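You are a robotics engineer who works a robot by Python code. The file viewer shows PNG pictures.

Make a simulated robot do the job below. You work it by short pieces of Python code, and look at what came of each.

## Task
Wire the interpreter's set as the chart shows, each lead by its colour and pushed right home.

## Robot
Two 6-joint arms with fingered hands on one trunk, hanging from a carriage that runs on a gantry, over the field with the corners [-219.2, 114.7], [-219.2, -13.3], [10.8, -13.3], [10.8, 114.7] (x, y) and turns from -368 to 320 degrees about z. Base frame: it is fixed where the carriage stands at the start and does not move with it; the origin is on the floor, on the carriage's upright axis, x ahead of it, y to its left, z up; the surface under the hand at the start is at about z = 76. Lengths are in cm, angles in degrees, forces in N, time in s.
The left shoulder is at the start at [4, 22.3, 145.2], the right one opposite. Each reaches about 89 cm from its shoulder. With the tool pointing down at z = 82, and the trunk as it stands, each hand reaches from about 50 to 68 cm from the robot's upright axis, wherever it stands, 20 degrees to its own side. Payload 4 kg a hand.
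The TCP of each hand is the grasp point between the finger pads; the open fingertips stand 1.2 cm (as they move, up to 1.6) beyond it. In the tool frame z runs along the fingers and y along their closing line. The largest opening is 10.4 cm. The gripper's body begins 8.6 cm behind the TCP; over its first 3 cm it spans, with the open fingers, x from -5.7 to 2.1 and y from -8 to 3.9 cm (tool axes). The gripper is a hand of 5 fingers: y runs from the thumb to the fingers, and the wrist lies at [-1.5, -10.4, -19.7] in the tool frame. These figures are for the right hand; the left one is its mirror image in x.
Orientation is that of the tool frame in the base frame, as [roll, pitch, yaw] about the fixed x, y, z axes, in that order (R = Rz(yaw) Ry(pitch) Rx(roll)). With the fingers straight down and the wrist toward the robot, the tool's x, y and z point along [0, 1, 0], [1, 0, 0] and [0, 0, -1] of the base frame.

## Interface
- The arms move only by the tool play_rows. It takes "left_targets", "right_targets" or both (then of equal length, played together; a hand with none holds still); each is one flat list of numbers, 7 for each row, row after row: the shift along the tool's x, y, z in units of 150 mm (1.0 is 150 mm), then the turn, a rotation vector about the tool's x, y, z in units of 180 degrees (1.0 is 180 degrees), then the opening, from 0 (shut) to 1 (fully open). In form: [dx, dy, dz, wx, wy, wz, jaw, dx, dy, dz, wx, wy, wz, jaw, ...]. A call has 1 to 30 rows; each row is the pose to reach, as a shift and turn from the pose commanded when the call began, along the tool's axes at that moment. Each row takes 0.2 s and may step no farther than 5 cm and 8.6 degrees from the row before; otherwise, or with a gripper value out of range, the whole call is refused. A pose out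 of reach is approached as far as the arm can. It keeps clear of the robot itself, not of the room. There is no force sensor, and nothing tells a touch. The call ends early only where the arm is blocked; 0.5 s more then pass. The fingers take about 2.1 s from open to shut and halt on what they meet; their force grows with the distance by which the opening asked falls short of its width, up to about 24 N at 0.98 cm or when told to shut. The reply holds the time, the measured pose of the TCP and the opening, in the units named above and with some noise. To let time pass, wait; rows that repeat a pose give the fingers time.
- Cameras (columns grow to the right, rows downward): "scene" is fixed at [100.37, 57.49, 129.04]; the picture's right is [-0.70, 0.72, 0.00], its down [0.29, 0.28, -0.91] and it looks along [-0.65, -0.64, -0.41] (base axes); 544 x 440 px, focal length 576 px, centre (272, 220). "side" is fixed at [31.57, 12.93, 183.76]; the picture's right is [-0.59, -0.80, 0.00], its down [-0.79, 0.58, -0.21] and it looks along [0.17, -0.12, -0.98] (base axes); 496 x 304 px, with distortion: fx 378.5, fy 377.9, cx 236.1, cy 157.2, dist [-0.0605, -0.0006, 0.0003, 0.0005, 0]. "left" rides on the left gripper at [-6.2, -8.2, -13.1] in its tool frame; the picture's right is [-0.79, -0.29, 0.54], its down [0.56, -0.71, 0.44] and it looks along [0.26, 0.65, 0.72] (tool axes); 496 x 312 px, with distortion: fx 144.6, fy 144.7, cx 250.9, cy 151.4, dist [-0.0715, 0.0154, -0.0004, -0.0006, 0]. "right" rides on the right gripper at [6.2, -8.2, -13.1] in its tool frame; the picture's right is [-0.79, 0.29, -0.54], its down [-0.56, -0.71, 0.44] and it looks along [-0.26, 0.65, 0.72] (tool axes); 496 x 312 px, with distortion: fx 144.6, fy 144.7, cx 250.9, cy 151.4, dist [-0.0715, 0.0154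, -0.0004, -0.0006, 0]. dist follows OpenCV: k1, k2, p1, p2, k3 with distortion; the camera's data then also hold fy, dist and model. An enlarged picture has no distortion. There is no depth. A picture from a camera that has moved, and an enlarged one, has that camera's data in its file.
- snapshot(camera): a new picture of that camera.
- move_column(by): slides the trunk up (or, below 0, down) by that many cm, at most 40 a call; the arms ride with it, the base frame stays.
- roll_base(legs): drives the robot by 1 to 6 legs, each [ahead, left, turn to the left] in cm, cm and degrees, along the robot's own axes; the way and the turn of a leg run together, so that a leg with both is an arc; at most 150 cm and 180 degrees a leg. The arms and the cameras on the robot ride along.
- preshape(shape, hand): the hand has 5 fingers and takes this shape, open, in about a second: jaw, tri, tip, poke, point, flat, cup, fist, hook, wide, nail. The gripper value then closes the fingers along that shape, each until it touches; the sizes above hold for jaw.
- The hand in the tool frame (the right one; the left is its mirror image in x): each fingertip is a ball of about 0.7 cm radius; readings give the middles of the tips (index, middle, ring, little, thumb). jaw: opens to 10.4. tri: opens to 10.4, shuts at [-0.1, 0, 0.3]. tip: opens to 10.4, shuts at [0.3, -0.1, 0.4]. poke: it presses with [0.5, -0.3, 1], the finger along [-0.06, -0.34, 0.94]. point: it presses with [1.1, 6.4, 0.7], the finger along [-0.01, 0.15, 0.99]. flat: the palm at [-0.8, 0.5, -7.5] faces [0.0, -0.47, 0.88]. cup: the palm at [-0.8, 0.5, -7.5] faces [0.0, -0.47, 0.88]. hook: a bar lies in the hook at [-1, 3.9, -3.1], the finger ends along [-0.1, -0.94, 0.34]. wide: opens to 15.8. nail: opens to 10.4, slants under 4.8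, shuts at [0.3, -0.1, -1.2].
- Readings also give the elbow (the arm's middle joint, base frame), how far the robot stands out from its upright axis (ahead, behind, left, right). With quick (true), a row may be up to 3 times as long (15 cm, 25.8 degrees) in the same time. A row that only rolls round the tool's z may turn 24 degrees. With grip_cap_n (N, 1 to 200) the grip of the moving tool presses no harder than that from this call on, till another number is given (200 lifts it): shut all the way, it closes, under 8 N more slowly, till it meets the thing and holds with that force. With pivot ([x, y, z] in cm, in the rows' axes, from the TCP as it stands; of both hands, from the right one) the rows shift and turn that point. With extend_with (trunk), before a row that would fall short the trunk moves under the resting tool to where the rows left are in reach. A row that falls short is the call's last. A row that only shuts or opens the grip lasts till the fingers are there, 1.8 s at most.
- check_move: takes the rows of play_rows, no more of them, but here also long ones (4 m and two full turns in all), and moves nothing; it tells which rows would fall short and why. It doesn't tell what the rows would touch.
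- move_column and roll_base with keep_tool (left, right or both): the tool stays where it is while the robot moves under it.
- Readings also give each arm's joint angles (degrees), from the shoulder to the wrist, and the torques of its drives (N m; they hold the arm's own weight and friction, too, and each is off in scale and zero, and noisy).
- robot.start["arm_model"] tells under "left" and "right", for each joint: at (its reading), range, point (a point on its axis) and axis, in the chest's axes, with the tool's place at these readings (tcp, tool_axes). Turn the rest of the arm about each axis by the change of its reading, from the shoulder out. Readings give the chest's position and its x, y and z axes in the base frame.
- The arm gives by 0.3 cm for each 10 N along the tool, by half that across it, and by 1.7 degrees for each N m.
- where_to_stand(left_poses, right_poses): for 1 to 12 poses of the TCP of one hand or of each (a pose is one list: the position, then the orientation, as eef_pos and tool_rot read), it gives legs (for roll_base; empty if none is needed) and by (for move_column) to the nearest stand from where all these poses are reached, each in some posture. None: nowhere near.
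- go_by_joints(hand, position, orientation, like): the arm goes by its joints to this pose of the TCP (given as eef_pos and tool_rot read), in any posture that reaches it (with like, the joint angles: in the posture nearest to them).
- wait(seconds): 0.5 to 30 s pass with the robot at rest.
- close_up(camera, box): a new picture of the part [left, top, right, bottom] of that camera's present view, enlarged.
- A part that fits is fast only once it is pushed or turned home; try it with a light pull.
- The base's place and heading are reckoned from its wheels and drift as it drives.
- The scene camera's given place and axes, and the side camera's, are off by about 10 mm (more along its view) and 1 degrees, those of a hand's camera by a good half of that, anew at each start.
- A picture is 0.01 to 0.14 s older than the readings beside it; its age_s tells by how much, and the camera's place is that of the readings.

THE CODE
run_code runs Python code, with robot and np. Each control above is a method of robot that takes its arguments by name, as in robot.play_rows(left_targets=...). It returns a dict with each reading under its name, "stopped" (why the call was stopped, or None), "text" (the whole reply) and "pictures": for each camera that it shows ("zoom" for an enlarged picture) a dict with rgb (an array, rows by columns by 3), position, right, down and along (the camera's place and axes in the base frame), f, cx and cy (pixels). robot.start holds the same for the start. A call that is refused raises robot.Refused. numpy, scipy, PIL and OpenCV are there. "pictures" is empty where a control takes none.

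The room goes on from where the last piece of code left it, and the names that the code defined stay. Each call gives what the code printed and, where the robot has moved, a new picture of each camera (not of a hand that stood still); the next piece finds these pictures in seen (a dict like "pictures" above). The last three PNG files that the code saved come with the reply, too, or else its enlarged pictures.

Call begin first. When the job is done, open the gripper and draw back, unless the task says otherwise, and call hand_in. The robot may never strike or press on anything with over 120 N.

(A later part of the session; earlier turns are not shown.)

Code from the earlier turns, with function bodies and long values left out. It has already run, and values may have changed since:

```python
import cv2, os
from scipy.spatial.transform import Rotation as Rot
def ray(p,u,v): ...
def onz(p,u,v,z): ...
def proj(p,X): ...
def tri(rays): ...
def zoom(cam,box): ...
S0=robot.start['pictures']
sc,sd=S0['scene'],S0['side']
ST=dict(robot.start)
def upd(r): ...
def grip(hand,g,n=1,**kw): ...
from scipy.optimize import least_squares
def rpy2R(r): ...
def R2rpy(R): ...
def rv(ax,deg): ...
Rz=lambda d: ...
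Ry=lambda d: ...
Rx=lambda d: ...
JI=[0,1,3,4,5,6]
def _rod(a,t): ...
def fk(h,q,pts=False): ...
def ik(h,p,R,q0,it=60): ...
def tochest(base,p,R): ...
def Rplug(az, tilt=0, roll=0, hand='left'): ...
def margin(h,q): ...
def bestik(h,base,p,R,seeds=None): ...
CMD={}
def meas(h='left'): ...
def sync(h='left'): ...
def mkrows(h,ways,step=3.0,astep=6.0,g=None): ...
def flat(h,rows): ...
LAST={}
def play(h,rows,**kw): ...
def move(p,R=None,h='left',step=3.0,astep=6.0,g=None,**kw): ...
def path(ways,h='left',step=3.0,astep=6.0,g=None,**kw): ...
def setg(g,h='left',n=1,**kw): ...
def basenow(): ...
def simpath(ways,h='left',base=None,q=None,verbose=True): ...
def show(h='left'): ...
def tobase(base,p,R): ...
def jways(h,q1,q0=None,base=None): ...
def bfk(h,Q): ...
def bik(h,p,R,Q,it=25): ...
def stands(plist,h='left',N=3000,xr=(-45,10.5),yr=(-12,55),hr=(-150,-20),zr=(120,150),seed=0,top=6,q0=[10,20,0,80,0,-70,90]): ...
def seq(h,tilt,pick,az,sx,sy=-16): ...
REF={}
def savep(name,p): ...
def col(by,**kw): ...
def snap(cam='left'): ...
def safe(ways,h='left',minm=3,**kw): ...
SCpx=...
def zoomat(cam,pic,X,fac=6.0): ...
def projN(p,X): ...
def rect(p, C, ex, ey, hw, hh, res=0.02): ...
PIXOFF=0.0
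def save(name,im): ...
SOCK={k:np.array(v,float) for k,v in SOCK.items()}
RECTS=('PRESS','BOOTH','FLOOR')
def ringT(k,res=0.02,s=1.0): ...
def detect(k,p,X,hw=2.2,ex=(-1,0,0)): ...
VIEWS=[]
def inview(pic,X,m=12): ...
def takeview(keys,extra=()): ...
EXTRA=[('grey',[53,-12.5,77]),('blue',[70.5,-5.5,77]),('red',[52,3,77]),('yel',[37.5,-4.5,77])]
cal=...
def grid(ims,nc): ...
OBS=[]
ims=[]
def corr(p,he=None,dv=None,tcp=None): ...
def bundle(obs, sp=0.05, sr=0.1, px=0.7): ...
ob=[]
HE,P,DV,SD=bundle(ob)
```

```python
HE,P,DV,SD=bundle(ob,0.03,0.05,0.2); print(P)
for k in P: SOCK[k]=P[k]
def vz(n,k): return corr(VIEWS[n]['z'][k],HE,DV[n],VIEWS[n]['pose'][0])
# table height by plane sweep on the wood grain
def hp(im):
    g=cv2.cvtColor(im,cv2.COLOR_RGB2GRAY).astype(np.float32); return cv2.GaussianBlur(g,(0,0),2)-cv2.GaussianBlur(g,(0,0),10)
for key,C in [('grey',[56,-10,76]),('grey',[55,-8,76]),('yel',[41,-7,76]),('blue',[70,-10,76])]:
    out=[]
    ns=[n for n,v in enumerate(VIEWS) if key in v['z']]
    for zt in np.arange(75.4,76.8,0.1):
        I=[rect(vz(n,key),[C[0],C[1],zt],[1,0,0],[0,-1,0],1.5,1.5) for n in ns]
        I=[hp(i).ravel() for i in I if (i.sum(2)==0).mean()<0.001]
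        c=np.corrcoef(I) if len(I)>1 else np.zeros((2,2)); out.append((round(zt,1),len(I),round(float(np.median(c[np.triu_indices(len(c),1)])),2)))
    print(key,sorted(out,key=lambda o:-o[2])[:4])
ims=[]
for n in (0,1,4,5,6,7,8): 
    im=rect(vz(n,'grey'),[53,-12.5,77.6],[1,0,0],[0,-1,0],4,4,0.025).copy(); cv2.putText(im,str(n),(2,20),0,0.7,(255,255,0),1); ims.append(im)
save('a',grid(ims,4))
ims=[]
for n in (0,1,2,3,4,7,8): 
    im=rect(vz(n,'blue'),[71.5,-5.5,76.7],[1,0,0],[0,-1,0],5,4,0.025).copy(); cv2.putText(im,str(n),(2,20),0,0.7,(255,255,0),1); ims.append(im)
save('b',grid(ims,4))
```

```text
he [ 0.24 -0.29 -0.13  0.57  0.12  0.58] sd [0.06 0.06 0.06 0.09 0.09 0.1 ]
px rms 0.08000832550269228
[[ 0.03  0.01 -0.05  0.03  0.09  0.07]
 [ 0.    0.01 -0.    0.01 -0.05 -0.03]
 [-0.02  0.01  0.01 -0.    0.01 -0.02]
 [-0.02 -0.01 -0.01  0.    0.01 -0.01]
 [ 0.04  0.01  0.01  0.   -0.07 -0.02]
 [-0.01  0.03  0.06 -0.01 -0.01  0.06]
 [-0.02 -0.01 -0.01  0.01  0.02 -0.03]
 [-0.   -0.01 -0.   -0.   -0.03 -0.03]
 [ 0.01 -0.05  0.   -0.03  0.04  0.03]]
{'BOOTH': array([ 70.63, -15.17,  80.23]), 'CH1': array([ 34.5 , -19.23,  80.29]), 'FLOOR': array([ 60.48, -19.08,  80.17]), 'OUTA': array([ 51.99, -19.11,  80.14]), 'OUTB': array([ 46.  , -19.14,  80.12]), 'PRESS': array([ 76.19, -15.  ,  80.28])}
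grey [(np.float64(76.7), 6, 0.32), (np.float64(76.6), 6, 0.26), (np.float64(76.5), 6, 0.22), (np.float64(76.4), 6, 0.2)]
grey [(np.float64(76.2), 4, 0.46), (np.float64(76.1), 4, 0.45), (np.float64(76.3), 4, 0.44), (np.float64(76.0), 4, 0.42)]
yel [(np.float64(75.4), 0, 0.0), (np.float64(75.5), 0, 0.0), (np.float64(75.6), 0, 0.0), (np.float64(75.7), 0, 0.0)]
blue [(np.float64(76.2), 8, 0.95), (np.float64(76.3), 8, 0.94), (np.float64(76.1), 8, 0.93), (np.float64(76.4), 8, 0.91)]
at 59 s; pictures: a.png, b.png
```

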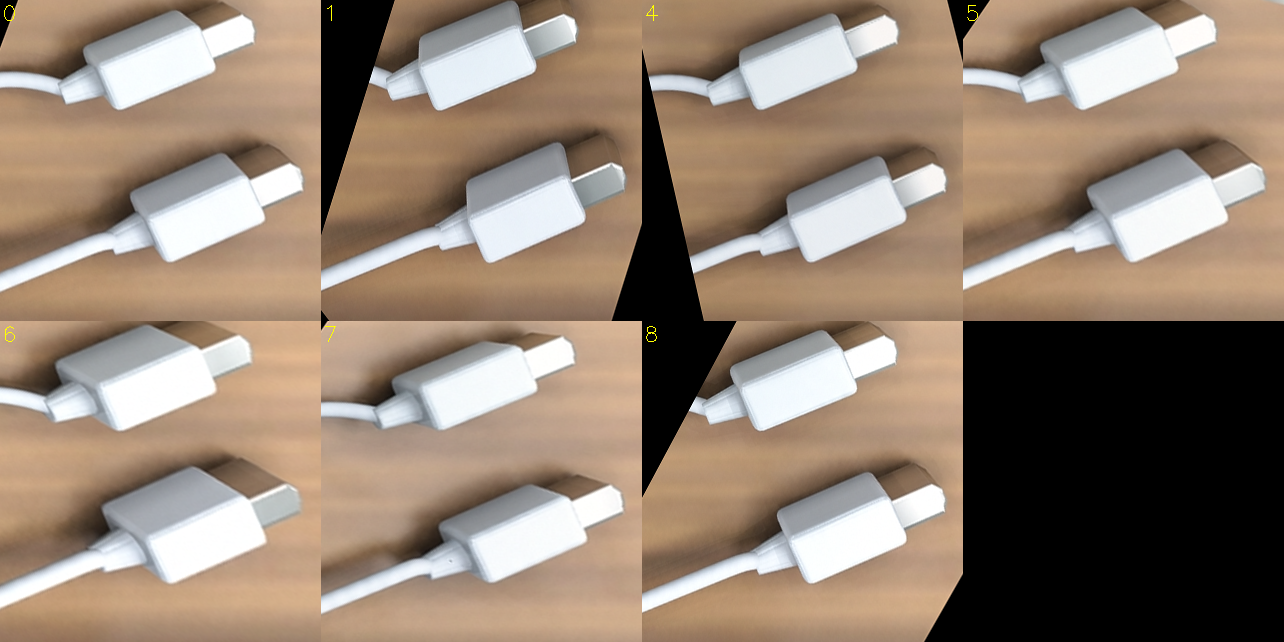

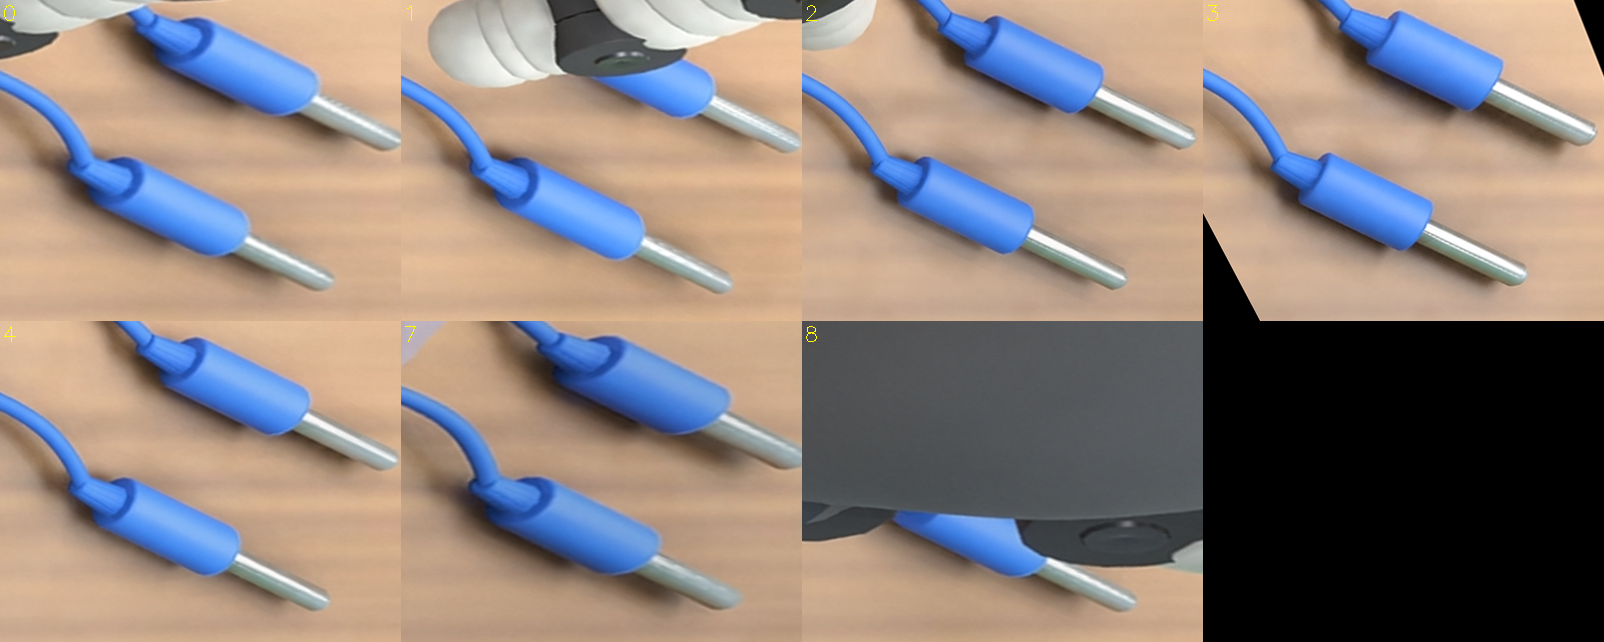

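```python
from scipy.ndimage import map_coordinates
ZT=76.2
def ring(s,r,n=48):
    a=np.linspace(0,2*np.pi,n,endpoint=False); return np.c_[np.full(n,s),r*np.cos(a),r*np.sin(a)]
def rrect(s,w,h,c):
    # w along y, h along z, corner radius c
    o=[]
    for sy,sz,a0 in((1,1,0),(-1,1,90),(-1,-1,180),(1,-1,270)):
        for a in np.radians(a0+np.array([0,30,60,90])): o.append([s,sy*(w/2-c)+c*np.cos(a),sz*(h/2-c)+c*np.sin(a)])
    return np.array(o)
def model(kind,d):
    if kind=='round':
        L,r,l,q=d
        return [np.vstack([ring(-L,r-0.05),ring(-L+0.05,r),ring(-0.05,r),ring(0,r-0.05)]),np.vstack([ring(0,q),ring(l-0.16,q),ring(l,q-0.15)])]
    L,w,h,l,tw,th=d
    return [np.vstack([rrect(-L,w-0.2,h-0.2,0.05),rrect(-L+0.1,w,h,0.13),rrect(-0.1,w,h,0.13),rrect(0,w-0.2,h-0.2,0.05)]),np.vstack([rrect(0,tw,th,0.01),rrect(l-0.2,tw,th,0.01),rrect(l,tw-0.4,th-0.4,0.01)])]
def Raxis(az,el=0,roll=0): return Rz(az)@Ry(-el)@Rx(roll)
def silh(p,parts,o,R,ds=4):
    uvs=[projN(p,o+X@R.T) for X in parts]; hs=[cv2.convexHull(u.astype(np.float32),returnPoints=False).ravel() for u in uvs]; out=[]
    for k,(u,h) in enumerate(zip(uvs,hs)):
        cen=u[h].mean(0); acc=0
        for i,j in zip(h,np.roll(h,-1)):
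            e=u[j]-u[i]; Ln=np.linalg.norm(e)
            if Ln<1e-6: continue
            nn=np.array([e[1],-e[0]])/Ln; nn*=np.sign(nn@(u[i]-cen))
            while acc<Ln:
                t=acc/Ln; acc+=ds; q=u[i]+t*e
                if any(cv2.pointPolygonTest(uvs[m][hs[m]].astype(np.float32),(float(q[0]),float(q[1])),True)>-2.5 for m in range(len(parts)) if m!=k): continue
                out.append((k,i,j,t,q,nn))
            acc-=Ln
    return out,[u[h] for u,h in zip(uvs,hs)]
def edges(p,S,rad):
    lab=cv2.GaussianBlur(cv2.cvtColor(p['rgb'],cv2.COLOR_RGB2LAB).astype(np.float32),(0,0),0.8)*np.array([0.5,1.5,1.5],np.float32)
    H,W=lab.shape[:2]; ts=np.arange(-rad-1,rad+1.01,0.5); out=[]
    for k,i,j,t,q,nn in S:
        if not(rad+2<q[0]<W-rad-2 and rad+2<q[1]<H-rad-2): continue
        tn=np.array([-nn[1],nn[0]]); pr=0
        for w in(-1.5,0,1.5):
            xy=q+w*tn+ts[:,None]*nn-PIXOFF; pr=pr+np.stack([map_coordinates(lab[...,c],[xy[:,1],xy[:,0]],order=1) for c in range(3)],1)/3
        g=np.linalg.norm(pr[4:]-pr[:-4],axis=1); tt=ts[2:-2]; gw=g*np.exp(-tt**2/(2*(rad*0.9)**2)); m=np.argmax(gw)
        while 0<m<len(g)-1 and max(g[m-1],g[m+1])>g[m]: m+=1 if g[m+1]>g[m-1] else -1
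        if g[m]<5 or m in(0,len(g)-1): continue
        dt=0.25*(g[m-1]-g[m+1])/(g[m-1]-2*g[m]+g[m+1]-1e-9)
        out.append((k,i,j,t,q+(tt[m]+dt)*nn,nn,min(1,g[m]/15)))
    return out
def fitplug(pics,kind,dims,o,R,free_dims=False,rads=(10,7,4,3,2.5),sp=(0.5,0.5,0.5),sr=(5,8,8),keep=None,prior=None):
    o0,R0=np.array(o,float),R.copy(); d0=np.array(dims,float); x=np.zeros(6+len(d0))
    sd0=np.r_[sp,sr,np.full(len(d0),0.3 if free_dims else 1e-4)]
    if kind=='round': sd0[3]=1e-3
    un=lambda x:(o0+R0@x[:3],R0@Rot.from_rotvec(np.radians(x[3:6])).as_matrix(),d0+x[6:])
    for rad in rads:
        oo,RR,dd=un(x); parts=model(kind,dd); E=[]
        for n,p in enumerate(pics):
            S=silh(p,parts,oo,RR)[0]
            if keep is not None: S=[s for s in S if keep(n,s[0],parts[s[0]][s[1]]*(1-s[3])+parts[s[0]][s[2]]*s[3],s[4])]
            E.append(edges(p,S,rad))
        off=np.r_[0,len(parts[0])]
        EA=[(np.array([off[e[0]]+e[1] for e in Ei],int),np.array([off[e[0]]+e[2] for e in Ei],int),np.array([e[3] for e in Ei]),np.array([e[4] for e in Ei]),np.array([e[5] for e in Ei]),np.array([e[6] for e in Ei])) for Ei in E]
        def res(x):
            oo,RR,dd=un(x); X=oo+np.vstack(model(kind,dd))@RR.T; r=[]
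            for p,(I,J,T,Q,N,Wt) in zip(pics,EA):
                if len(I)==0: continue
                u=projN(p,X); e=(((u[I]*(1-T[:,None])+u[J]*T[:,None])-Q)*N).sum(1); c=max(0.8,rad/4)
                r.append(Wt*np.sign(e)*np.sqrt(np.log1p((e/c)**2))*0.7)
            return np.r_[np.concatenate(r),x/sd0,prior(oo,RR) if prior else []]
        s=least_squares(res,x,x_scale=np.minimum(sd0,1)); x=s.x
    oo,RR,dd=un(x); FIT['E']=E; FIT['sd']=np.sqrt(np.diag(np.linalg.inv(s.jac.T@s.jac)))
    return oo,RR,dd
FIT={}
def overlay(p,kind,dims,o,R,E=None,crop=True,up=2,marks=()):
    im=cv2.resize(p['rgb'],None,fx=up,fy=up,interpolation=cv2.INTER_CUBIC); hs=silh(p,model(kind,dims),o,R)[1]
    f=lambda u:np.round(((np.array(u)-PIXOFF+0.5)*up-0.5)*8).astype(np.int32)
    for h in hs: cv2.polylines(im,[f(h)],True,(0,255,0),1,cv2.LINE_AA,3)
    for e in E or []: cv2.circle(im,tuple(int(a) for a in f(e[4])),8,(255,0,255),-1,cv2.LINE_AA,3)
    for X in marks: cv2.drawMarker(im,tuple(int(a) for a in f(projN(p,X))//8),(255,255,0),cv2.MARKER_CROSS,10,1)
    if crop:
        a=np.vstack(hs+[projN(p,X)[None] for X in marks])*up; x0,y0=np.maximum(a.min(0)-30*up,0).astype(int); x1,y1=(a.max(0)+30*up).astype(int); im=im[y0:y1,x0:x1]
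    return im
def azel(R): a=R[:,0]; return round(float(np.degrees(np.arctan2(a[1],a[0]))),1),round(float(np.degrees(np.arcsin(a[2]))),1)
pics=[vz(n,'blue') for n in (2,3,4,0)]
o,R,d=fitplug(pics,'round',[2.8,0.7,2.8,0.315],[72.1,-7.25,76.9],Raxis(-27),True); print(o,azel(R),d,FIT['sd'])
save('a',grid([overlay(p,'round',d,o,R,E) for p,E in zip(pics,FIT['E'])],4)); PL={'blue1':(o,R)}
o,R,d=fitplug(pics,'round',d,[73.8,-3.7,76.9],Raxis(-27),True); print(o,azel(R),d); PL['blue2']=(o,R)
pics=[vz(n,'grey') for n in (0,1,5,6,7,8)]
o,R,d2=fitplug(pics,'flat',[2.6,1.25,1.6,1.3,0.8,1.2],[55.05,-13.3,77.0],Raxis(24),True); print(o,azel(R),R2rpy(R),d2); PL['grey1']=(o,R)
save('b',grid([overlay(p,'flat',d2,o,R,E) for p,E in zip(pics,FIT['E'])],3))
```

```text
[71.64 -7.22 77.02] (-26.9, 1.1) [2.8  0.69 2.9  0.24] [0.02 0.01 0.03 0.   0.8  0.23 0.02 0.   0.04 0.  ]
[73.32 -3.71 77.12] (-25.5, 3.6) [2.79 0.69 2.8  0.08]
[ 55.39 -13.39  76.98] (24.2, 0.4) [-0.07 -0.45 24.15] [2.75 1.26 1.52 1.32 0.66 1.27]
at 59 s; pictures: a.png, b.png
```

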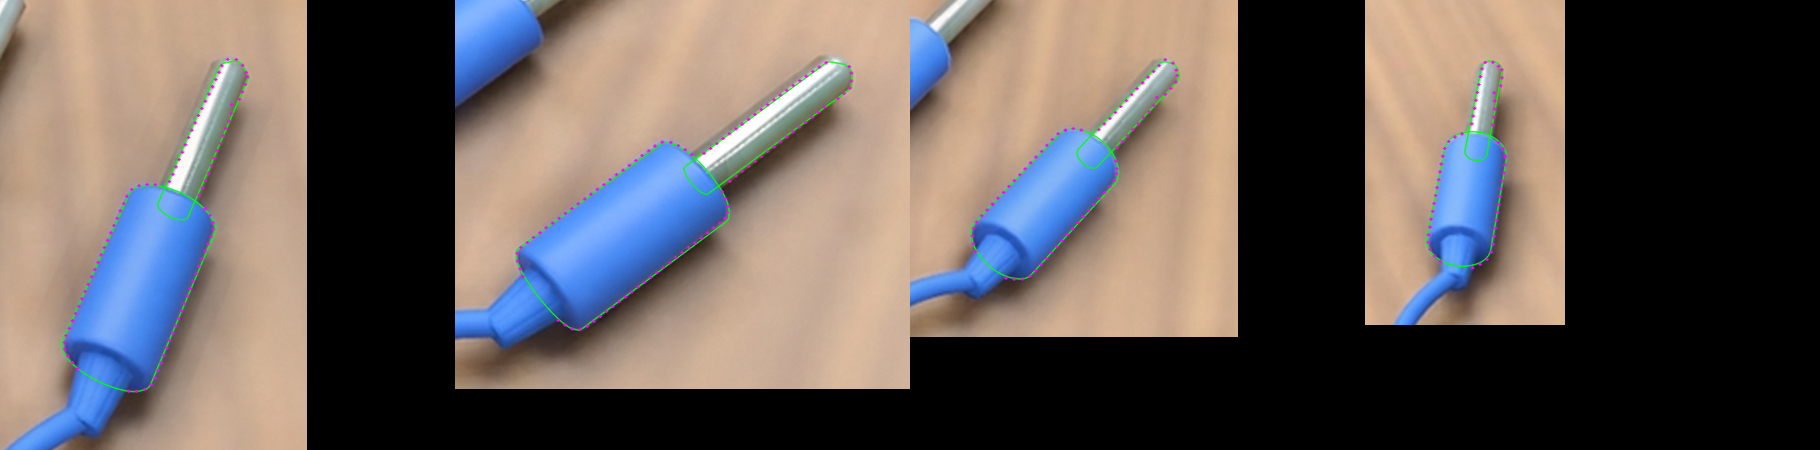

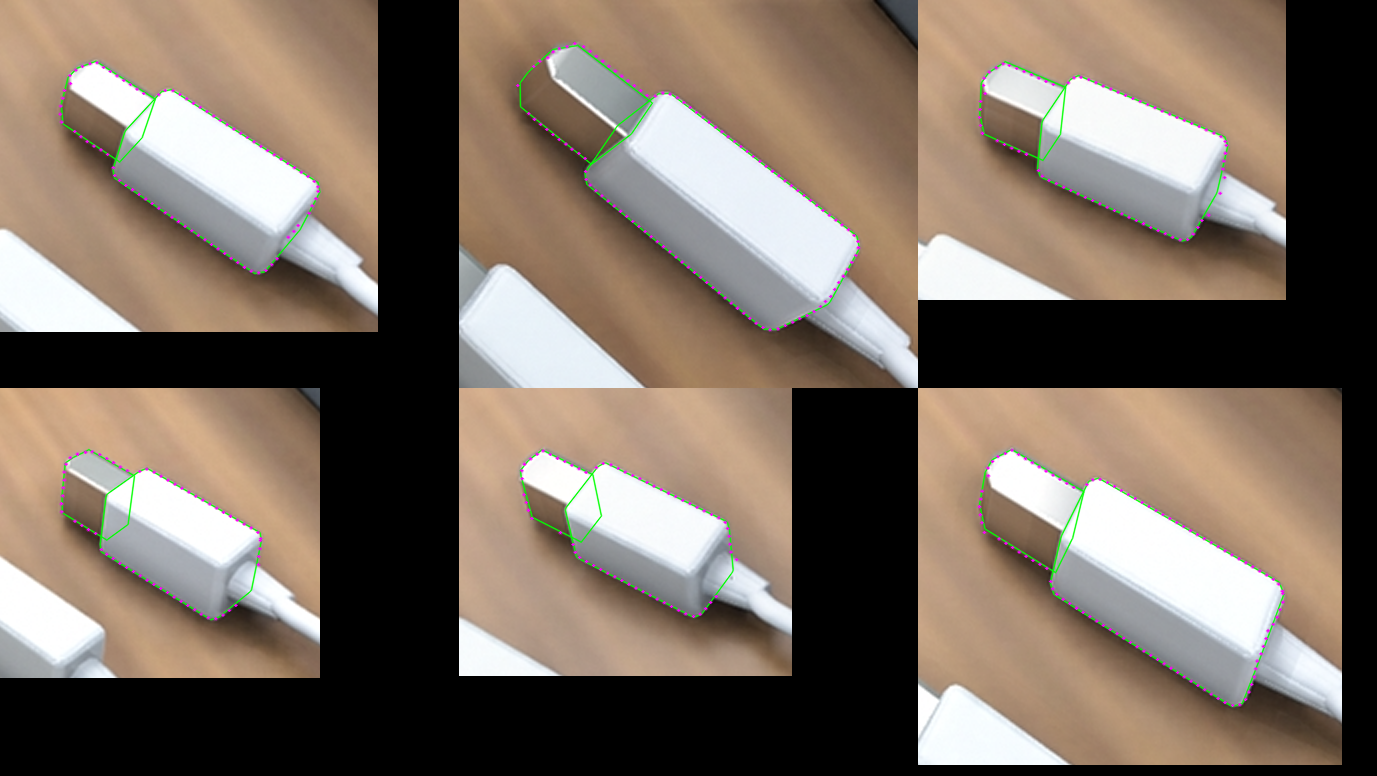

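```python
DIM={'blue':('round',[2.8,0.7,2.9,0.315]),'red':('round',[2.8,0.7,2.9,0.315]),'yel':('round',[2.6,0.7,1.0,0.275]),'grey':('flat',[2.75,1.25,1.55,1.32,0.8,1.2])}
ims=[]
for n in (1,4,5,6,7):
    im=rect(vz(n,'red'),[52,3,77],[1,0,0],[0,-1,0],5,4,0.025).copy(); cv2.putText(im,str(n),(2,20),0,0.7,(255,255,0),1); ims.append(im)
for n in (5,6,7):
    im=rect(vz(n,'yel'),[37.5,-4.5,77],[1,0,0],[0,-1,0],5,4,0.025).copy(); cv2.putText(im,str(n),(2,20),0,0.7,(255,255,0),1); ims.append(im)
save('a',grid(ims,4))
```

```text
at 59 s; pictures: a.png
```

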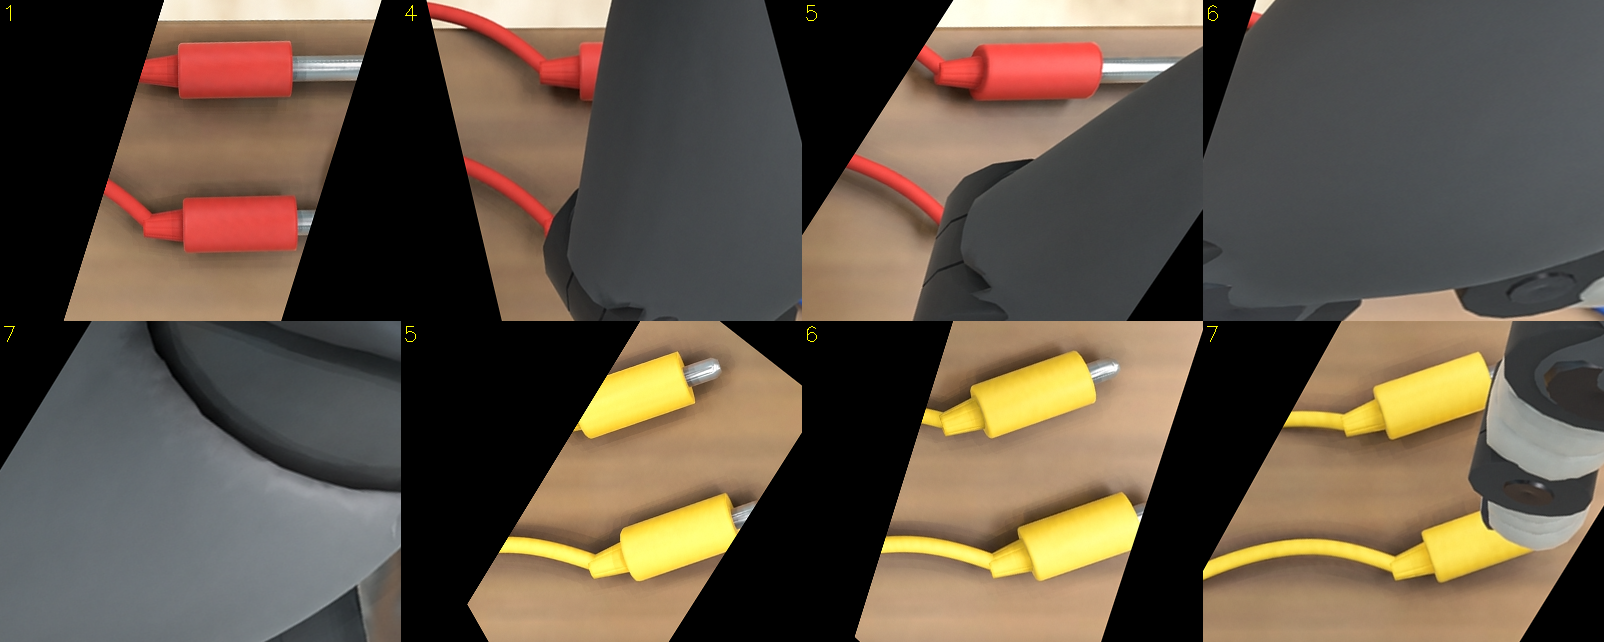

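```python
bodyonly=lambda n,k,X,q:k==0
o,R,d=fitplug([vz(n,'yel') for n in (5,6,7)],'round',[2.7,0.7,0.95,0.275],[39.7,-1.95,76.95],Raxis(20),True); print(o,azel(R),d); PL['yel2']=(o,R)
ims=[overlay(vz(n,'yel'),'round',d,o,R,E) for n,E in zip((5,6,7),FIT['E'])]
DIM['yel']=('round',[d[0],d[1],d[2],0.275])
o,R,d=fitplug([vz(n,'yel') for n in (5,6)],*DIM['yel'],[40.8,-5.45,76.95],Raxis(20),keep=bodyonly); print(o,azel(R),d); PL['yel1']=(o,R)
o,R,d=fitplug([vz(n,'red') for n in (1,5)],*DIM['red'],[54.3,5.25,76.95],Raxis(0),keep=bodyonly); print(o,azel(R),d); PL['red2']=(o,R)
o,R,d=fitplug([vz(n,'red') for n in (1,)],*DIM['red'],[54.4,1.4,76.95],Raxis(0),keep=bodyonly,sp=(.5,.5,.03),sr=(1,1,5)); print(o,azel(R),d); PL['red1']=(o,R)
for k in('blue1','blue2'):
    o,R,d=fitplug([vz(n,'blue') for n in (2,3,4,0)],*DIM['blue'],*PL[k],keep=bodyonly); print(k,o,azel(R)); PL[k]=(o,R)
o,R,d=fitplug([vz(n,'grey') for n in (0,1,5,6,7,8)],*DIM['grey'],[54.1,-9.8,77],Raxis(22)); print(o,azel(R)); PL['grey2']=(o,R)
o,R,d=fitplug([vz(n,'grey') for n in (0,1,5,6,7,8)],*DIM['grey'],*PL['grey1']); print(o,azel(R)); PL['grey1']=(o,R)
save('a',grid(ims,3))
# sockets in the scene reference zooms
so=[];ims=[]
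for k,z_ in [('PRESS','s1'),('BOOTH','s1'),('FLOOR','s2'),('OUTA','s2'),('OUTB','s2'),('CH1','s3')]:
    o_,d_=ray(sc,*SCpx[k]); X=o_+d_*(SOCK[k][1]-o_[1])/d_[1]
    s,uv,im,scl=detect(k,REF[z_],X,hw=1.8); so.append((REF[z_],SOCK[k],uv)); ims.append(im)
FC={'scene':np.zeros(6),'side':np.zeros(6)}
f=lambda x:np.r_[np.concatenate([(projN(corr(p,x),X)-uv)/1.0 for p,X,uv in so]),x[:3]/1.2,x[3:]/1.0]
s=least_squares(f,np.zeros(6)); FC['scene']=s.x; print(s.x,s.fun)
ims2=[overlay(corr(REF[z_],FC['scene']),*DIM[k[:-1]],*PL[k],up=1) for k,z_ in [('blue1','s5'),('blue2','s5'),('red1','s6'),('red2','s6'),('yel1','s6'),('yel2','s6'),('grey1','s7'),('grey2','s7')]]
save('b',grid(ims+ims2,7))
```

```text
[39.6  -1.9  76.76] (18.6, -3.0) [2.8  0.7  0.87 0.27]
[40.82 -5.49 76.76] (18.8, -0.6) [2.8  0.7  0.87 0.28]
[54.28  5.31 76.82] (0.6, 3.0) [2.8  0.7  2.9  0.32]
[54.38  1.44 76.92] (1.3, 0.8) [2.8  0.7  2.9  0.32]
blue1 [71.67 -7.19 76.96] (-25.5, -0.6)
blue2 [73.34 -3.72 76.99] (-25.3, -0.9)
[54.17 -9.67 76.94] (21.9, -0.7)
[ 55.39 -13.41  76.96] (23.6, -0.1)
[-0.58  0.    0.53 -1.27  0.18  1.27] [ 0.27 -0.37  0.04  0.07 -0.59  0.3  -0.02  0.02  0.09  0.03  0.23 -0.04 -0.49  0.    0.44 -1.27  0.18  1.27]
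at 59 s; pictures: a.png
```

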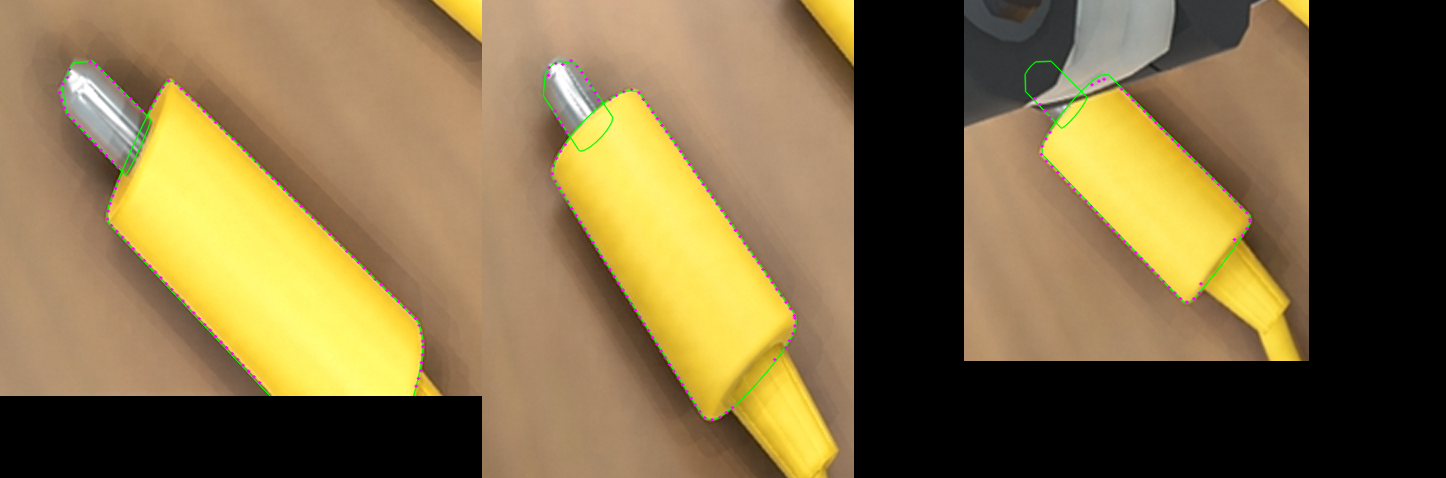

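View /workdir/runs/start0/b.png

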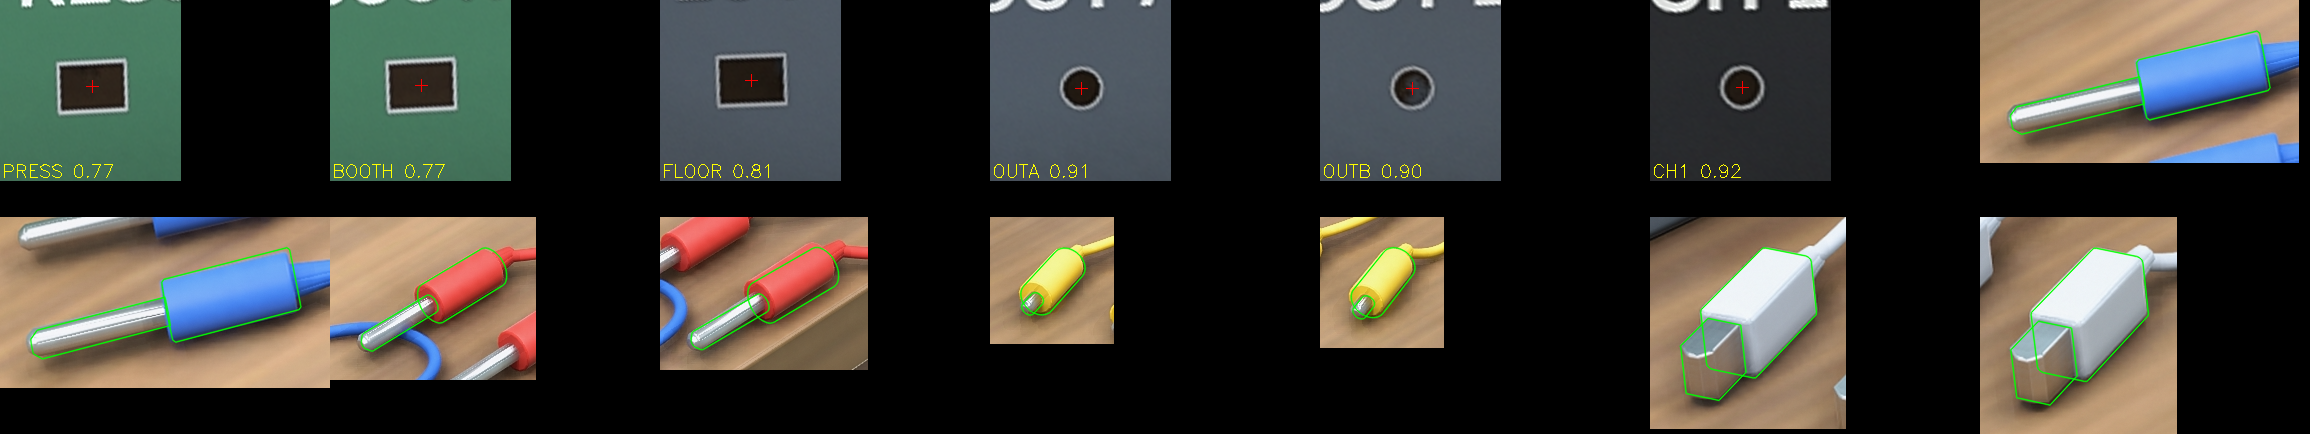

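```python
px={'blue1':(216,94),'blue2':(203,95),'red1':(228,154),'red2':(218,163),'yel1':(278,177),'yel2':(270,187),'grey1':(267,121),'grey2':(260,131)}
f=lambda x:np.r_[np.concatenate([(projN(corr(sd,x),PL[k][0]-1.4*PL[k][1][:,0])-uv) for k,uv in px.items()]),x[:3]/1.2,x[3:]/1.0]
s=least_squares(f,np.zeros(6)); FC['side']=s.x; print(s.x,s.fun)
tz={'blue1':'t1','blue2':'t1','red1':'t5','red2':'t5','yel1':'t5','yel2':'t5','grey1':'t2','grey2':'t2'}
sz={'blue1':'s5','blue2':'s5','red1':'s6','red2':'s6','yel1':'s6','yel2':'s6','grey1':'s7','grey2':'s7'}
def camfit(cam,zs,extra=()):
    C=[]
    for k in zs:
        p=corr(REF[zs[k]],FC[cam])
        o,R,d=fitplug([p],*DIM[k[:-1]],*PL[k],keep=bodyonly,sp=(.5,.5,.01),sr=(.01,.01,3),rads=(6,4,3,2.5))
        C.append((REF[zs[k]],PL[k][0]-1.4*PL[k][1][:,0],projN(p,o-1.4*R[:,0]),2.0))
    C+=[(p,X,uv,1.0) for p,X,uv in extra]
    f=lambda x:np.r_[np.concatenate([(projN(corr(p,x),X)-uv)/w for p,X,uv,w in C]),x[:3]/1.2,x[3:]/1.0]
    s=least_squares(f,FC[cam],loss='soft_l1'); FC[cam]=s.x; print(cam,s.x,s.fun)
camfit('side',tz); camfit('side',tz); camfit('scene',sz,so)
for k,z_,yy in [('CH1','s3',-19.25),('CH2','s3',-19.25),('CH3','s3',-19.25),('SIG','s3',-19.25),('IN','s4',-18)]:
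    o_,d_=ray(corr(sc,FC['scene']),*SCpx[k]); X=o_+d_*(yy-o_[1])/d_[1]
    p=corr(REF[z_],FC['scene']); s,uv,im,scl=detect(k,p,X,hw=1.8); o_,d_=ray(p,*uv); X=o_+d_*(yy-o_[1])/d_[1]; print(k,s,scl,X,onz(p,*uv,SOCK['CH1'][2]))
    if k!='CH1': SOCK[k]=X
p=corr(REF['s4'],FC['scene']); print('radiator base',onz(p,231,424,ZT),onz(p,412,351,ZT))
save('a',np.vstack([rect(corr(REF['t4'],FC['side']),[0,-22,93],[1,0,0],[0,-1,0],12,10,0.05),rect(corr(REF['t3'],FC['side']),[25,-24,83.7],[1,0,0],[0,-1,0],17,8,0.05)[:,100:581]]))
save('b',rect(corr(sd,FC['side']),[38,-15,ZT],[1,0,0],[0,-1,0],48,28,0.08))
```

```text
[-0.39 -0.2   0.1   0.31 -0.44  0.26] [-0.57 -0.57 -0.19  0.71  0.4   0.33 -0.23 -0.41 -0.9  -0.67 -0.25  0.15  1.15 -0.09  0.51  0.52 -0.33 -0.17  0.09  0.31 -0.44  0.26]
side [-0.3  -0.22  0.05  0.31 -0.48 -0.1 ] [-0.2  -0.08 -0.07  0.01 -0.03 -0.1  -0.    0.17 -0.25 -0.24  0.04 -0.06  0.26  0.14  0.36  0.26 -0.25 -0.18  0.05  0.31 -0.48 -0.1 ]
side [-0.3  -0.21  0.06  0.31 -0.48 -0.1 ] [-0.19 -0.08 -0.07  0.01 -0.03 -0.1   0.    0.17 -0.24 -0.24  0.04 -0.06  0.25  0.13  0.35  0.26 -0.25 -0.18  0.05  0.31 -0.48 -0.1 ]
scene [ 0.01 -0.13  0.37 -1.35 -0.12  1.37] [-0.13 -0.2   0.09 -1.34  0.2  -0.32  0.17  1.78  0.28  0.07  0.49 -0.12 -0.49  0.23 -0.19  0.28  0.58 -0.26 -0.02  0.23 -0.56  0.53 -0.16  0.09
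 -0.06 -0.04  0.24 -0.48  0.01 -0.11  0.31 -1.35 -0.12  1.37]
CH1 0.9250935316085815 1.03 [ 34.51 -19.25  80.26] [ 34.54 -19.21  80.29]
CH2 0.8971199989318848 1.03 [ 28.54 -19.25  80.19] [ 28.68 -19.1   80.29]
CH3 0.8887210488319397 1.03 [ 22.58 -19.25  80.12] [ 22.84 -18.99  80.29]
SIG 0.8442875742912292 0.94 [ 14.63 -19.25  80.03] [ 15.08 -18.85  80.29]
IN 0.7584238052368164 0.94 [ -0.37 -18.    79.33] [  1.56 -16.56  80.29]
radiator base [  8.29 -17.47  76.2 ] [ -5.59 -16.26  76.2 ]
at 59 s; pictures: a.png, b.png
```

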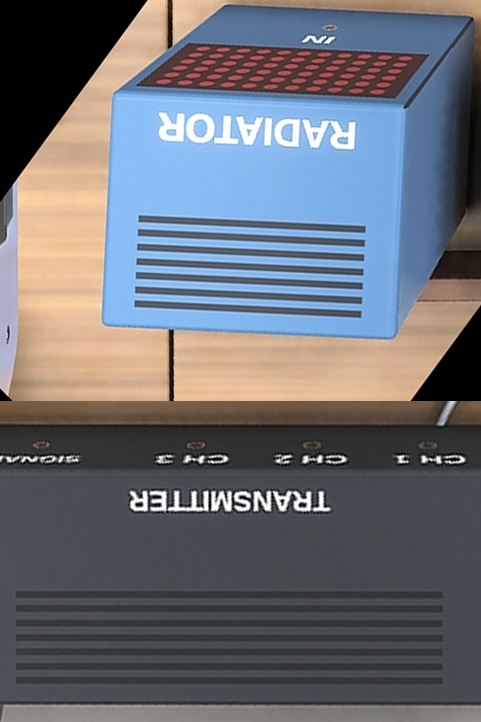

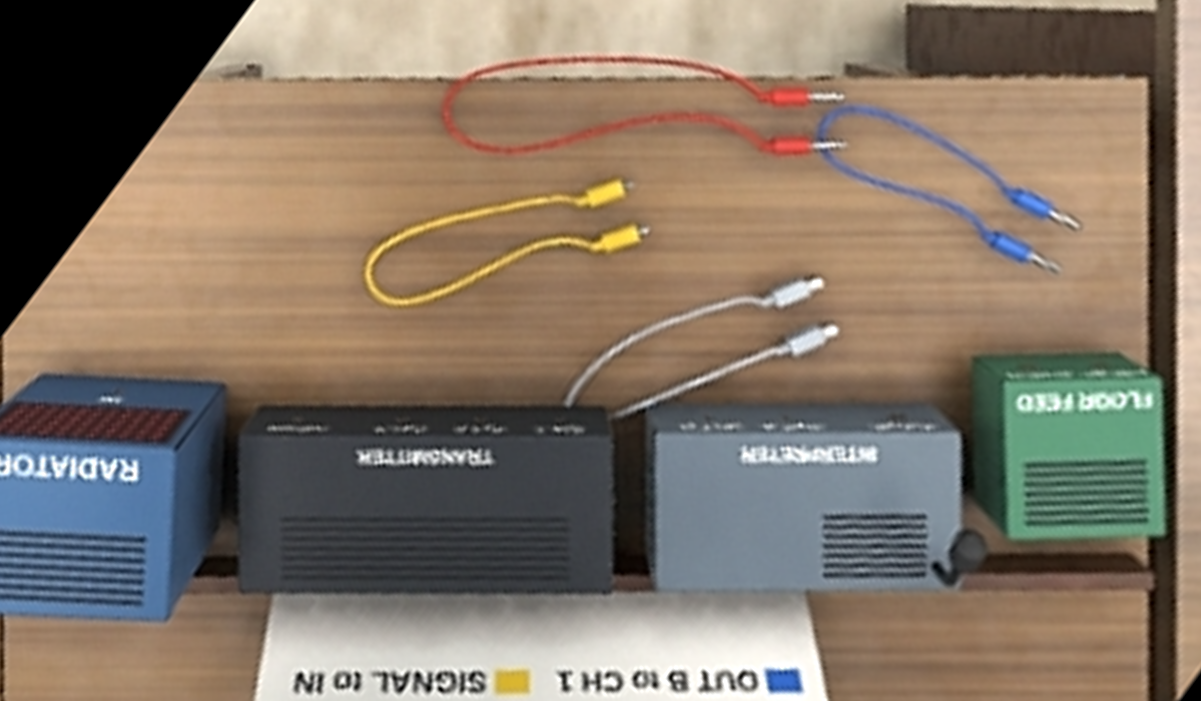

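```python
BOX={'green':([68,-27,70],[79.5,-15,84]),'interp':([41.8,-32,70],[64.6,-19.1,84]),'mic':([59,-33,84],[66,-24,95]),'trans':([10.6,-32,70],[39,-19.1,84]),'rad':([-6.5,-29,70],[8.5,-16.5,93.5]),
     'table':([-120,-60,60],[82,6.5,ZT]),'chart':([5,-60,70],[60,-36,106]),'stuff':([-60,-60,70],[-8,-12,82]),'mic2':([-45,-25,70],[-15,0,99])}
def handsph():
    S=[]
    for x in(-1.2,1.5,4.5):
        for y,z in((2.8,-4.5),(2.8,-8),(0,-7),(0,-11),(-3.5,-10),(-6,-11.5)): S.append((x,y,z,1.4,'hand'))
    S+=[(-0.3,-3.8,-4,1.2,'thumb'),(-0.3,-4.3,-7,1.8,'thumb'),(1.5,-6.2,-14.1,3.9,'wrist'),(1.5,-10.4,-19.7,4.6,'wrist'),(-6.4,-8.7,-13.7,2.3,'cam'),(-4,-9,-15,1.5,'cam')]
    return S
HS=handsph()
def clearance(p,R,q,base):
    P=np.array([tobase(base,x,np.eye(3))[0] for x in fk('left',q,True)[2]]); ax=Rz(base[2])@fk('left',q,True)[3][3]
    w=P[3]+ax*((P[4]-P[3])@ax)
    C=[(p+R@np.array(s[:3]),s[3],s[4]) for s in HS]+[(P[2],6.5,'elbow'),(w,4.6,'wrist2')]+[(P[3]+(w-P[3])*t,4.5 if t<0.3 else 3.5,'fore') for t in(-0.2,0,0.25,0.5,0.75)]
    best=(99,)
    for c,r_,n in C:
        for k,(lo,hi) in BOX.items():
            d=np.linalg.norm(np.maximum(0,np.maximum(np.array(lo)-c,c-np.array(hi))))-r_
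            if d<best[0]: best=(round(float(d),1),n,k)
    return best
def simpath(ways,h='left',base=None,q=None,verbose=True,start=None):
    base=base or basenow(); q=np.array(q if q is not None else ST[h+'_joint angles'],float); mm=999;me=0; cl=(99,)
    old=CMD[h]
    if start is not None: CMD[h]=start
    rows=mkrows(h,ways,3,6); CMD[h]=old
    for p,R,g in rows:
        q,e=ik(h,*tochest(base,p,R),q); mm=min(mm,margin(h,q)); me=max(me,e)
        if h=='left': cl=min(cl,clearance(p,R,q,base))
    if verbose: print('sim: margin',round(mm,1),'err',round(me,2),'q',np.round(q[JI]),'clear',cl)
    LAST['cl']=cl
    return mm,me,q
def safe(ways,h='left',minm=3,minc=0.3,**kw):
    mm,me,q=simpath(ways,h)
    if me>0.3 or mm<minm or LAST['cl'][0]<minc: print('NOT MOVED'); return False
    return path(ways,h,**kw)
def fz(cam,X,fac=6.0):
    return corr(zoomat(cam,corr(S0[cam],FC[cam]),X,fac),FC[cam])
safe([([60,-2,91],Rplug(-35,0,20))]); setg(0.2,n=2)
pt,Rt=meas(); z1=fz('scene',pt+[0,0,3],5)
def gridlines(im,res,hw,hh):
    im=im.copy()
    for i in range(-int(hw),int(hw)+1): cv2.line(im,(int(round((i+hw)/res)),0),(int(round((i+hw)/res)),im.shape[0]),(255,255,0) if i else (255,0,0),1)
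    for i in range(-int(hh),int(hh)+1): cv2.line(im,(0,int(round((i+hh)/res))),(im.shape[1],int(round((i+hh)/res))),(255,255,0) if i else (255,0,0),1)
    return im
def blend(im,res,hw,hh,a=0.35): return cv2.addWeighted(im,1-a,gridlines(im,res,hw,hh),a,0)
a=blend(rect(z1,pt+Rt@[0,2.0,-3],Rt[:,0],Rt[:,2],7,6),0.02,7,6); print(ST['left_fingertips'])
h1=zoomat('left',snap(),pt,5)
upd(robot.preshape(shape='nail',hand='left')); setg(0.2,n=2); print(ST['left_fingertips'])
z2=fz('scene',pt+[0,0,3],5); h2=zoomat('left',snap(),pt,5)
save('a',np.hstack([a,blend(rect(z2,pt+Rt@[0,2.0,-3],Rt[:,0],Rt[:,2],7,6),0.02,7,6)])); save('b',np.hstack([h1['rgb'],h2['rgb']]))
print(Rt.T@(pt-sc['position'])/np.linalg.norm(pt-sc['position']))
```

```text
sim: margin 21.1 err 0.0 q [ 13.   4.  80. -53. -94.  89.] clear (7.5, 'cam', 'mic')
[[-0.74, 1.64, 0.42], [1.02, -0.34, -4.75], [2.66, -0.64, -5.66], [4.22, -1.03, -6.19], [0.04, -1.77, 0.35]]
[[-0.7, 1.71, -1.21], [1.02, -0.34, -4.75], [2.66, -0.64, -5.66], [4.22, -1.03, -6.19], [0.0, -1.82, -1.27]]
[-0.02 -0.99  0.14]
at 67 s; pictures: scene, left, side, a.png, b.png
```

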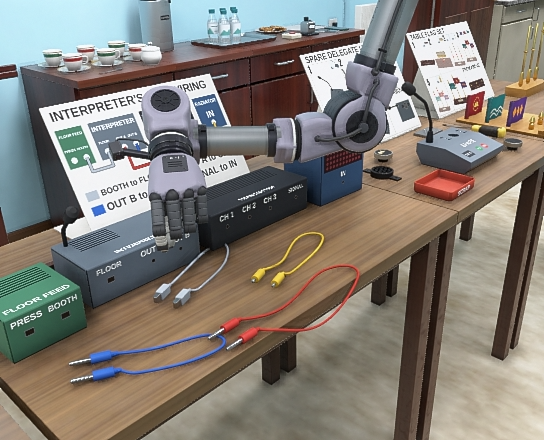

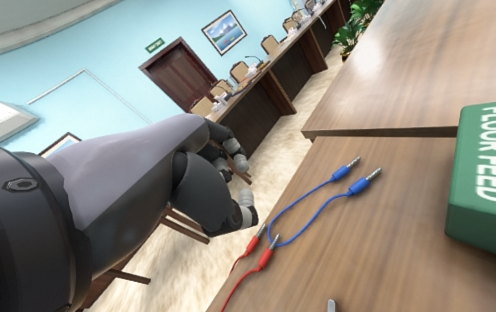

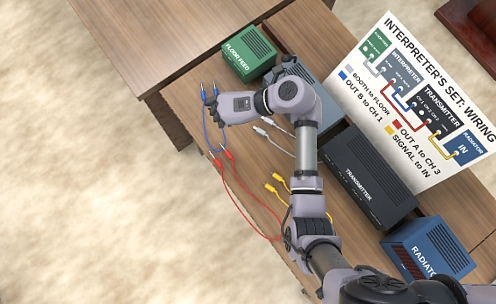

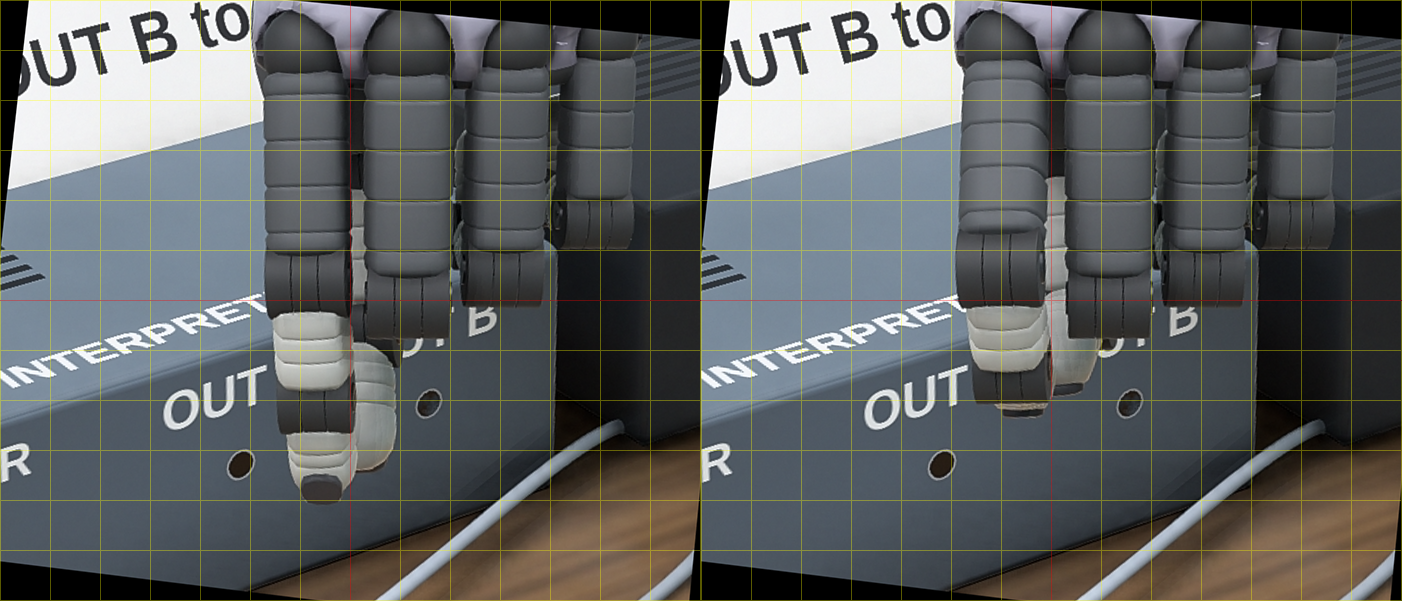

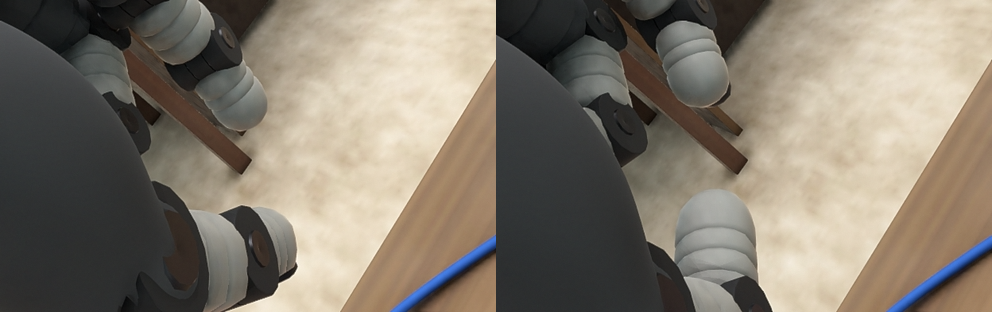

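```python
upd(robot.preshape(shape='tip',hand='left')); setg(0.24,n=2)
GT=np.array([-0.35,-0.04,0.37]); ET=np.array([-0.70,2.73,0.03]); ET/=np.linalg.norm(ET)
def Gframe(th):
    # columns: plug axis, plug left, plug up, in the tool frame
    dn=np.array([0,0,1.])-ET*ET[2]; dn/=np.linalg.norm(dn); a=np.cross(ET,-dn)
    a2=a*np.cos(np.radians(th))+dn*np.sin(np.radians(th)); return np.c_[a2,ET,np.cross(a2,ET)]
def gpose(c,az,th=28,roll=0,el=0):
    R=Raxis(az,el,roll)@Gframe(th).T; return np.array(c,float)-R@GT,R
print(Gframe(28), gpose([0,0,0],-90)[1]@(np.array([-6.2,-8.2,-13.1])-GT), gpose([0,0,0],-90)[1]@(np.array([1.5,-10.4,-19.7])-GT))
SOCK['IN']=np.array([1.3,-16.8,80.15])
def seq2(c,az,sk,roll=0):
    c=np.array(c,float); s=SOCK[sk]
    return [gpose(c,az),gpose(c+[0,0,7],az),gpose([(c[0]+s[0])/2,-6,83],-40,roll=roll/2),gpose(s+[0,9,1],-90,roll=roll),gpose(s+[0,1.6,0],-90,roll=roll)]
cen=lambda k:PL[k][0]-1.6*PL[k][1][:,0]
for k,sk in (('yel1','SIG'),('yel1','IN'),('yel2','SIG')):
  for ro in (0,-20):
    print(k,sk,ro); r_=stands(seq2(cen(k),19,sk,ro),'left',N=12000,xr=(-60,0),yr=(-12.5,20),hr=(-110,-10),top=2,q0=[10,10,0,70,-20,-90,140])
```

```text
[[-0.85 -0.25 -0.46]
 [-0.22  0.97 -0.11]
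 [ 0.47  0.01 -0.88]] [-6.59 -0.5  15.44] [-10.71   8.68  17.99]
yel1 SIG 0
[-38. -10. -44. 122.] 6 [[47, 15, 28, -24, -96, 166], [44, 16, 45, -24, -109, 159], [-1, 21, 111, -18, -98, 116], [-26, 25, 131, -2, -71, 86], [-12, 4, 124, -12, -75, 69]]
[-37. -11. -43. 123.] 6 [[44, 15, 31, -24, -96, 165], [42, 17, 48, -24, -109, 158], [-3, 22, 112, -16, -97, 117], [-29, 27, 131, -2, -68, 88], [-14, 5, 124, -11, -73, 70]]
yel1 SIG -20
[-38. -10. -44. 122.] 6 [[47, 15, 28, -24, -96, 166], [44, 16, 45, -24, -109, 159], [-2, 29, 114, 1, -101, 123], [-21, 44, 130, 30, -80, 97], [-4, 16, 122, 13, -95, 78]]
[-37. -11. -43. 123.] 6 [[44, 15, 31, -24, -96, 165], [42, 17, 48, -24, -109, 158], [-5, 31, 115, 2, -99, 125], [-24, 46, 130, 29, -76, 98], [-7, 18, 122, 14, -93, 79]]
yel1 IN 0
[-40. -11. -50. 125.] 5 [[44, 23, 24, -18, -91, 167], [39, 25, 46, -16, -107, 161], [-19, 28, 121, -13, -98, 133], [-54, 13, 138, -21, -54, 95], [-37, -9, 134, -23, -60, 71]]
[-37. -11. -52. 127.] 4 [[32, 24, 41, -13, -98, 168], [29, 27, 58, -10, -111, 164], [-26, 27, 123, -16, -96, 137], [-58, 5, 135, -26, -47, 94], [-43, -14, 132, -27, -52, 73]]
yel1 IN -20
[-37. -11. -52. 127.] 3 [[32, 24, 41, -13, -98, 168], [29, 27, 58, -10, -111, 164], [-33, 42, 127, 4, -92, 152], [-58, 34, 141, 2, -62, 110], [-37, 6, 137, -2, -79, 83]]
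[-40. -11. -50. 125.] 3 [[44, 23, 24, -18, -91, 167], [39, 25, 46, -16, -107, 161], [-26, 44, 125, 8, -94, 147], [-59, 51, 141, 5, -61, 124], [-31, 12, 138, 3, -85, 85]]
yel2 SIG 0
[-35. -12. -34. 124.] 8 [[44, 7, 32, -31, -95, 163], [42, 8, 49, -31, -107, 155], [5, 3, 106, -31, -90, 102], [-16, 5, 127, -5, -72, 60], [-8, -12, 119, -16, -70, 51]]
[-35. -11. -32. 124.] 8 [[45, 5, 31, -32, -94, 164], [43, 6, 47, -33, -106, 155], [6, 0, 105, -33, -89, 100], [-15, 1, 127, -6, -73, 56], [-7, -15, 118, -18, -70, 49]]
yel2 SIG -20
[-35. -11. -32. 124.] 8 [[45, 5, 31, -32, -94, 164], [43, 6, 47, -33, -106, 155], [7, 6, 108, -19, -96, 102], [-5, 12, 123, 13, -96, 66], [3, -5, 114, -2, -95, 57]]
[-35. -12. -34. 124.] 8 [[44, 7, 32, -31, -95, 163], [42, 8, 49, -31, -107, 155], [6, 9, 109, -16, -96, 105], [-7, 16, 124, 16, -94, 69], [2, -2, 115, 0, -95, 60]]
at 70 s; pictures: scene, side
```

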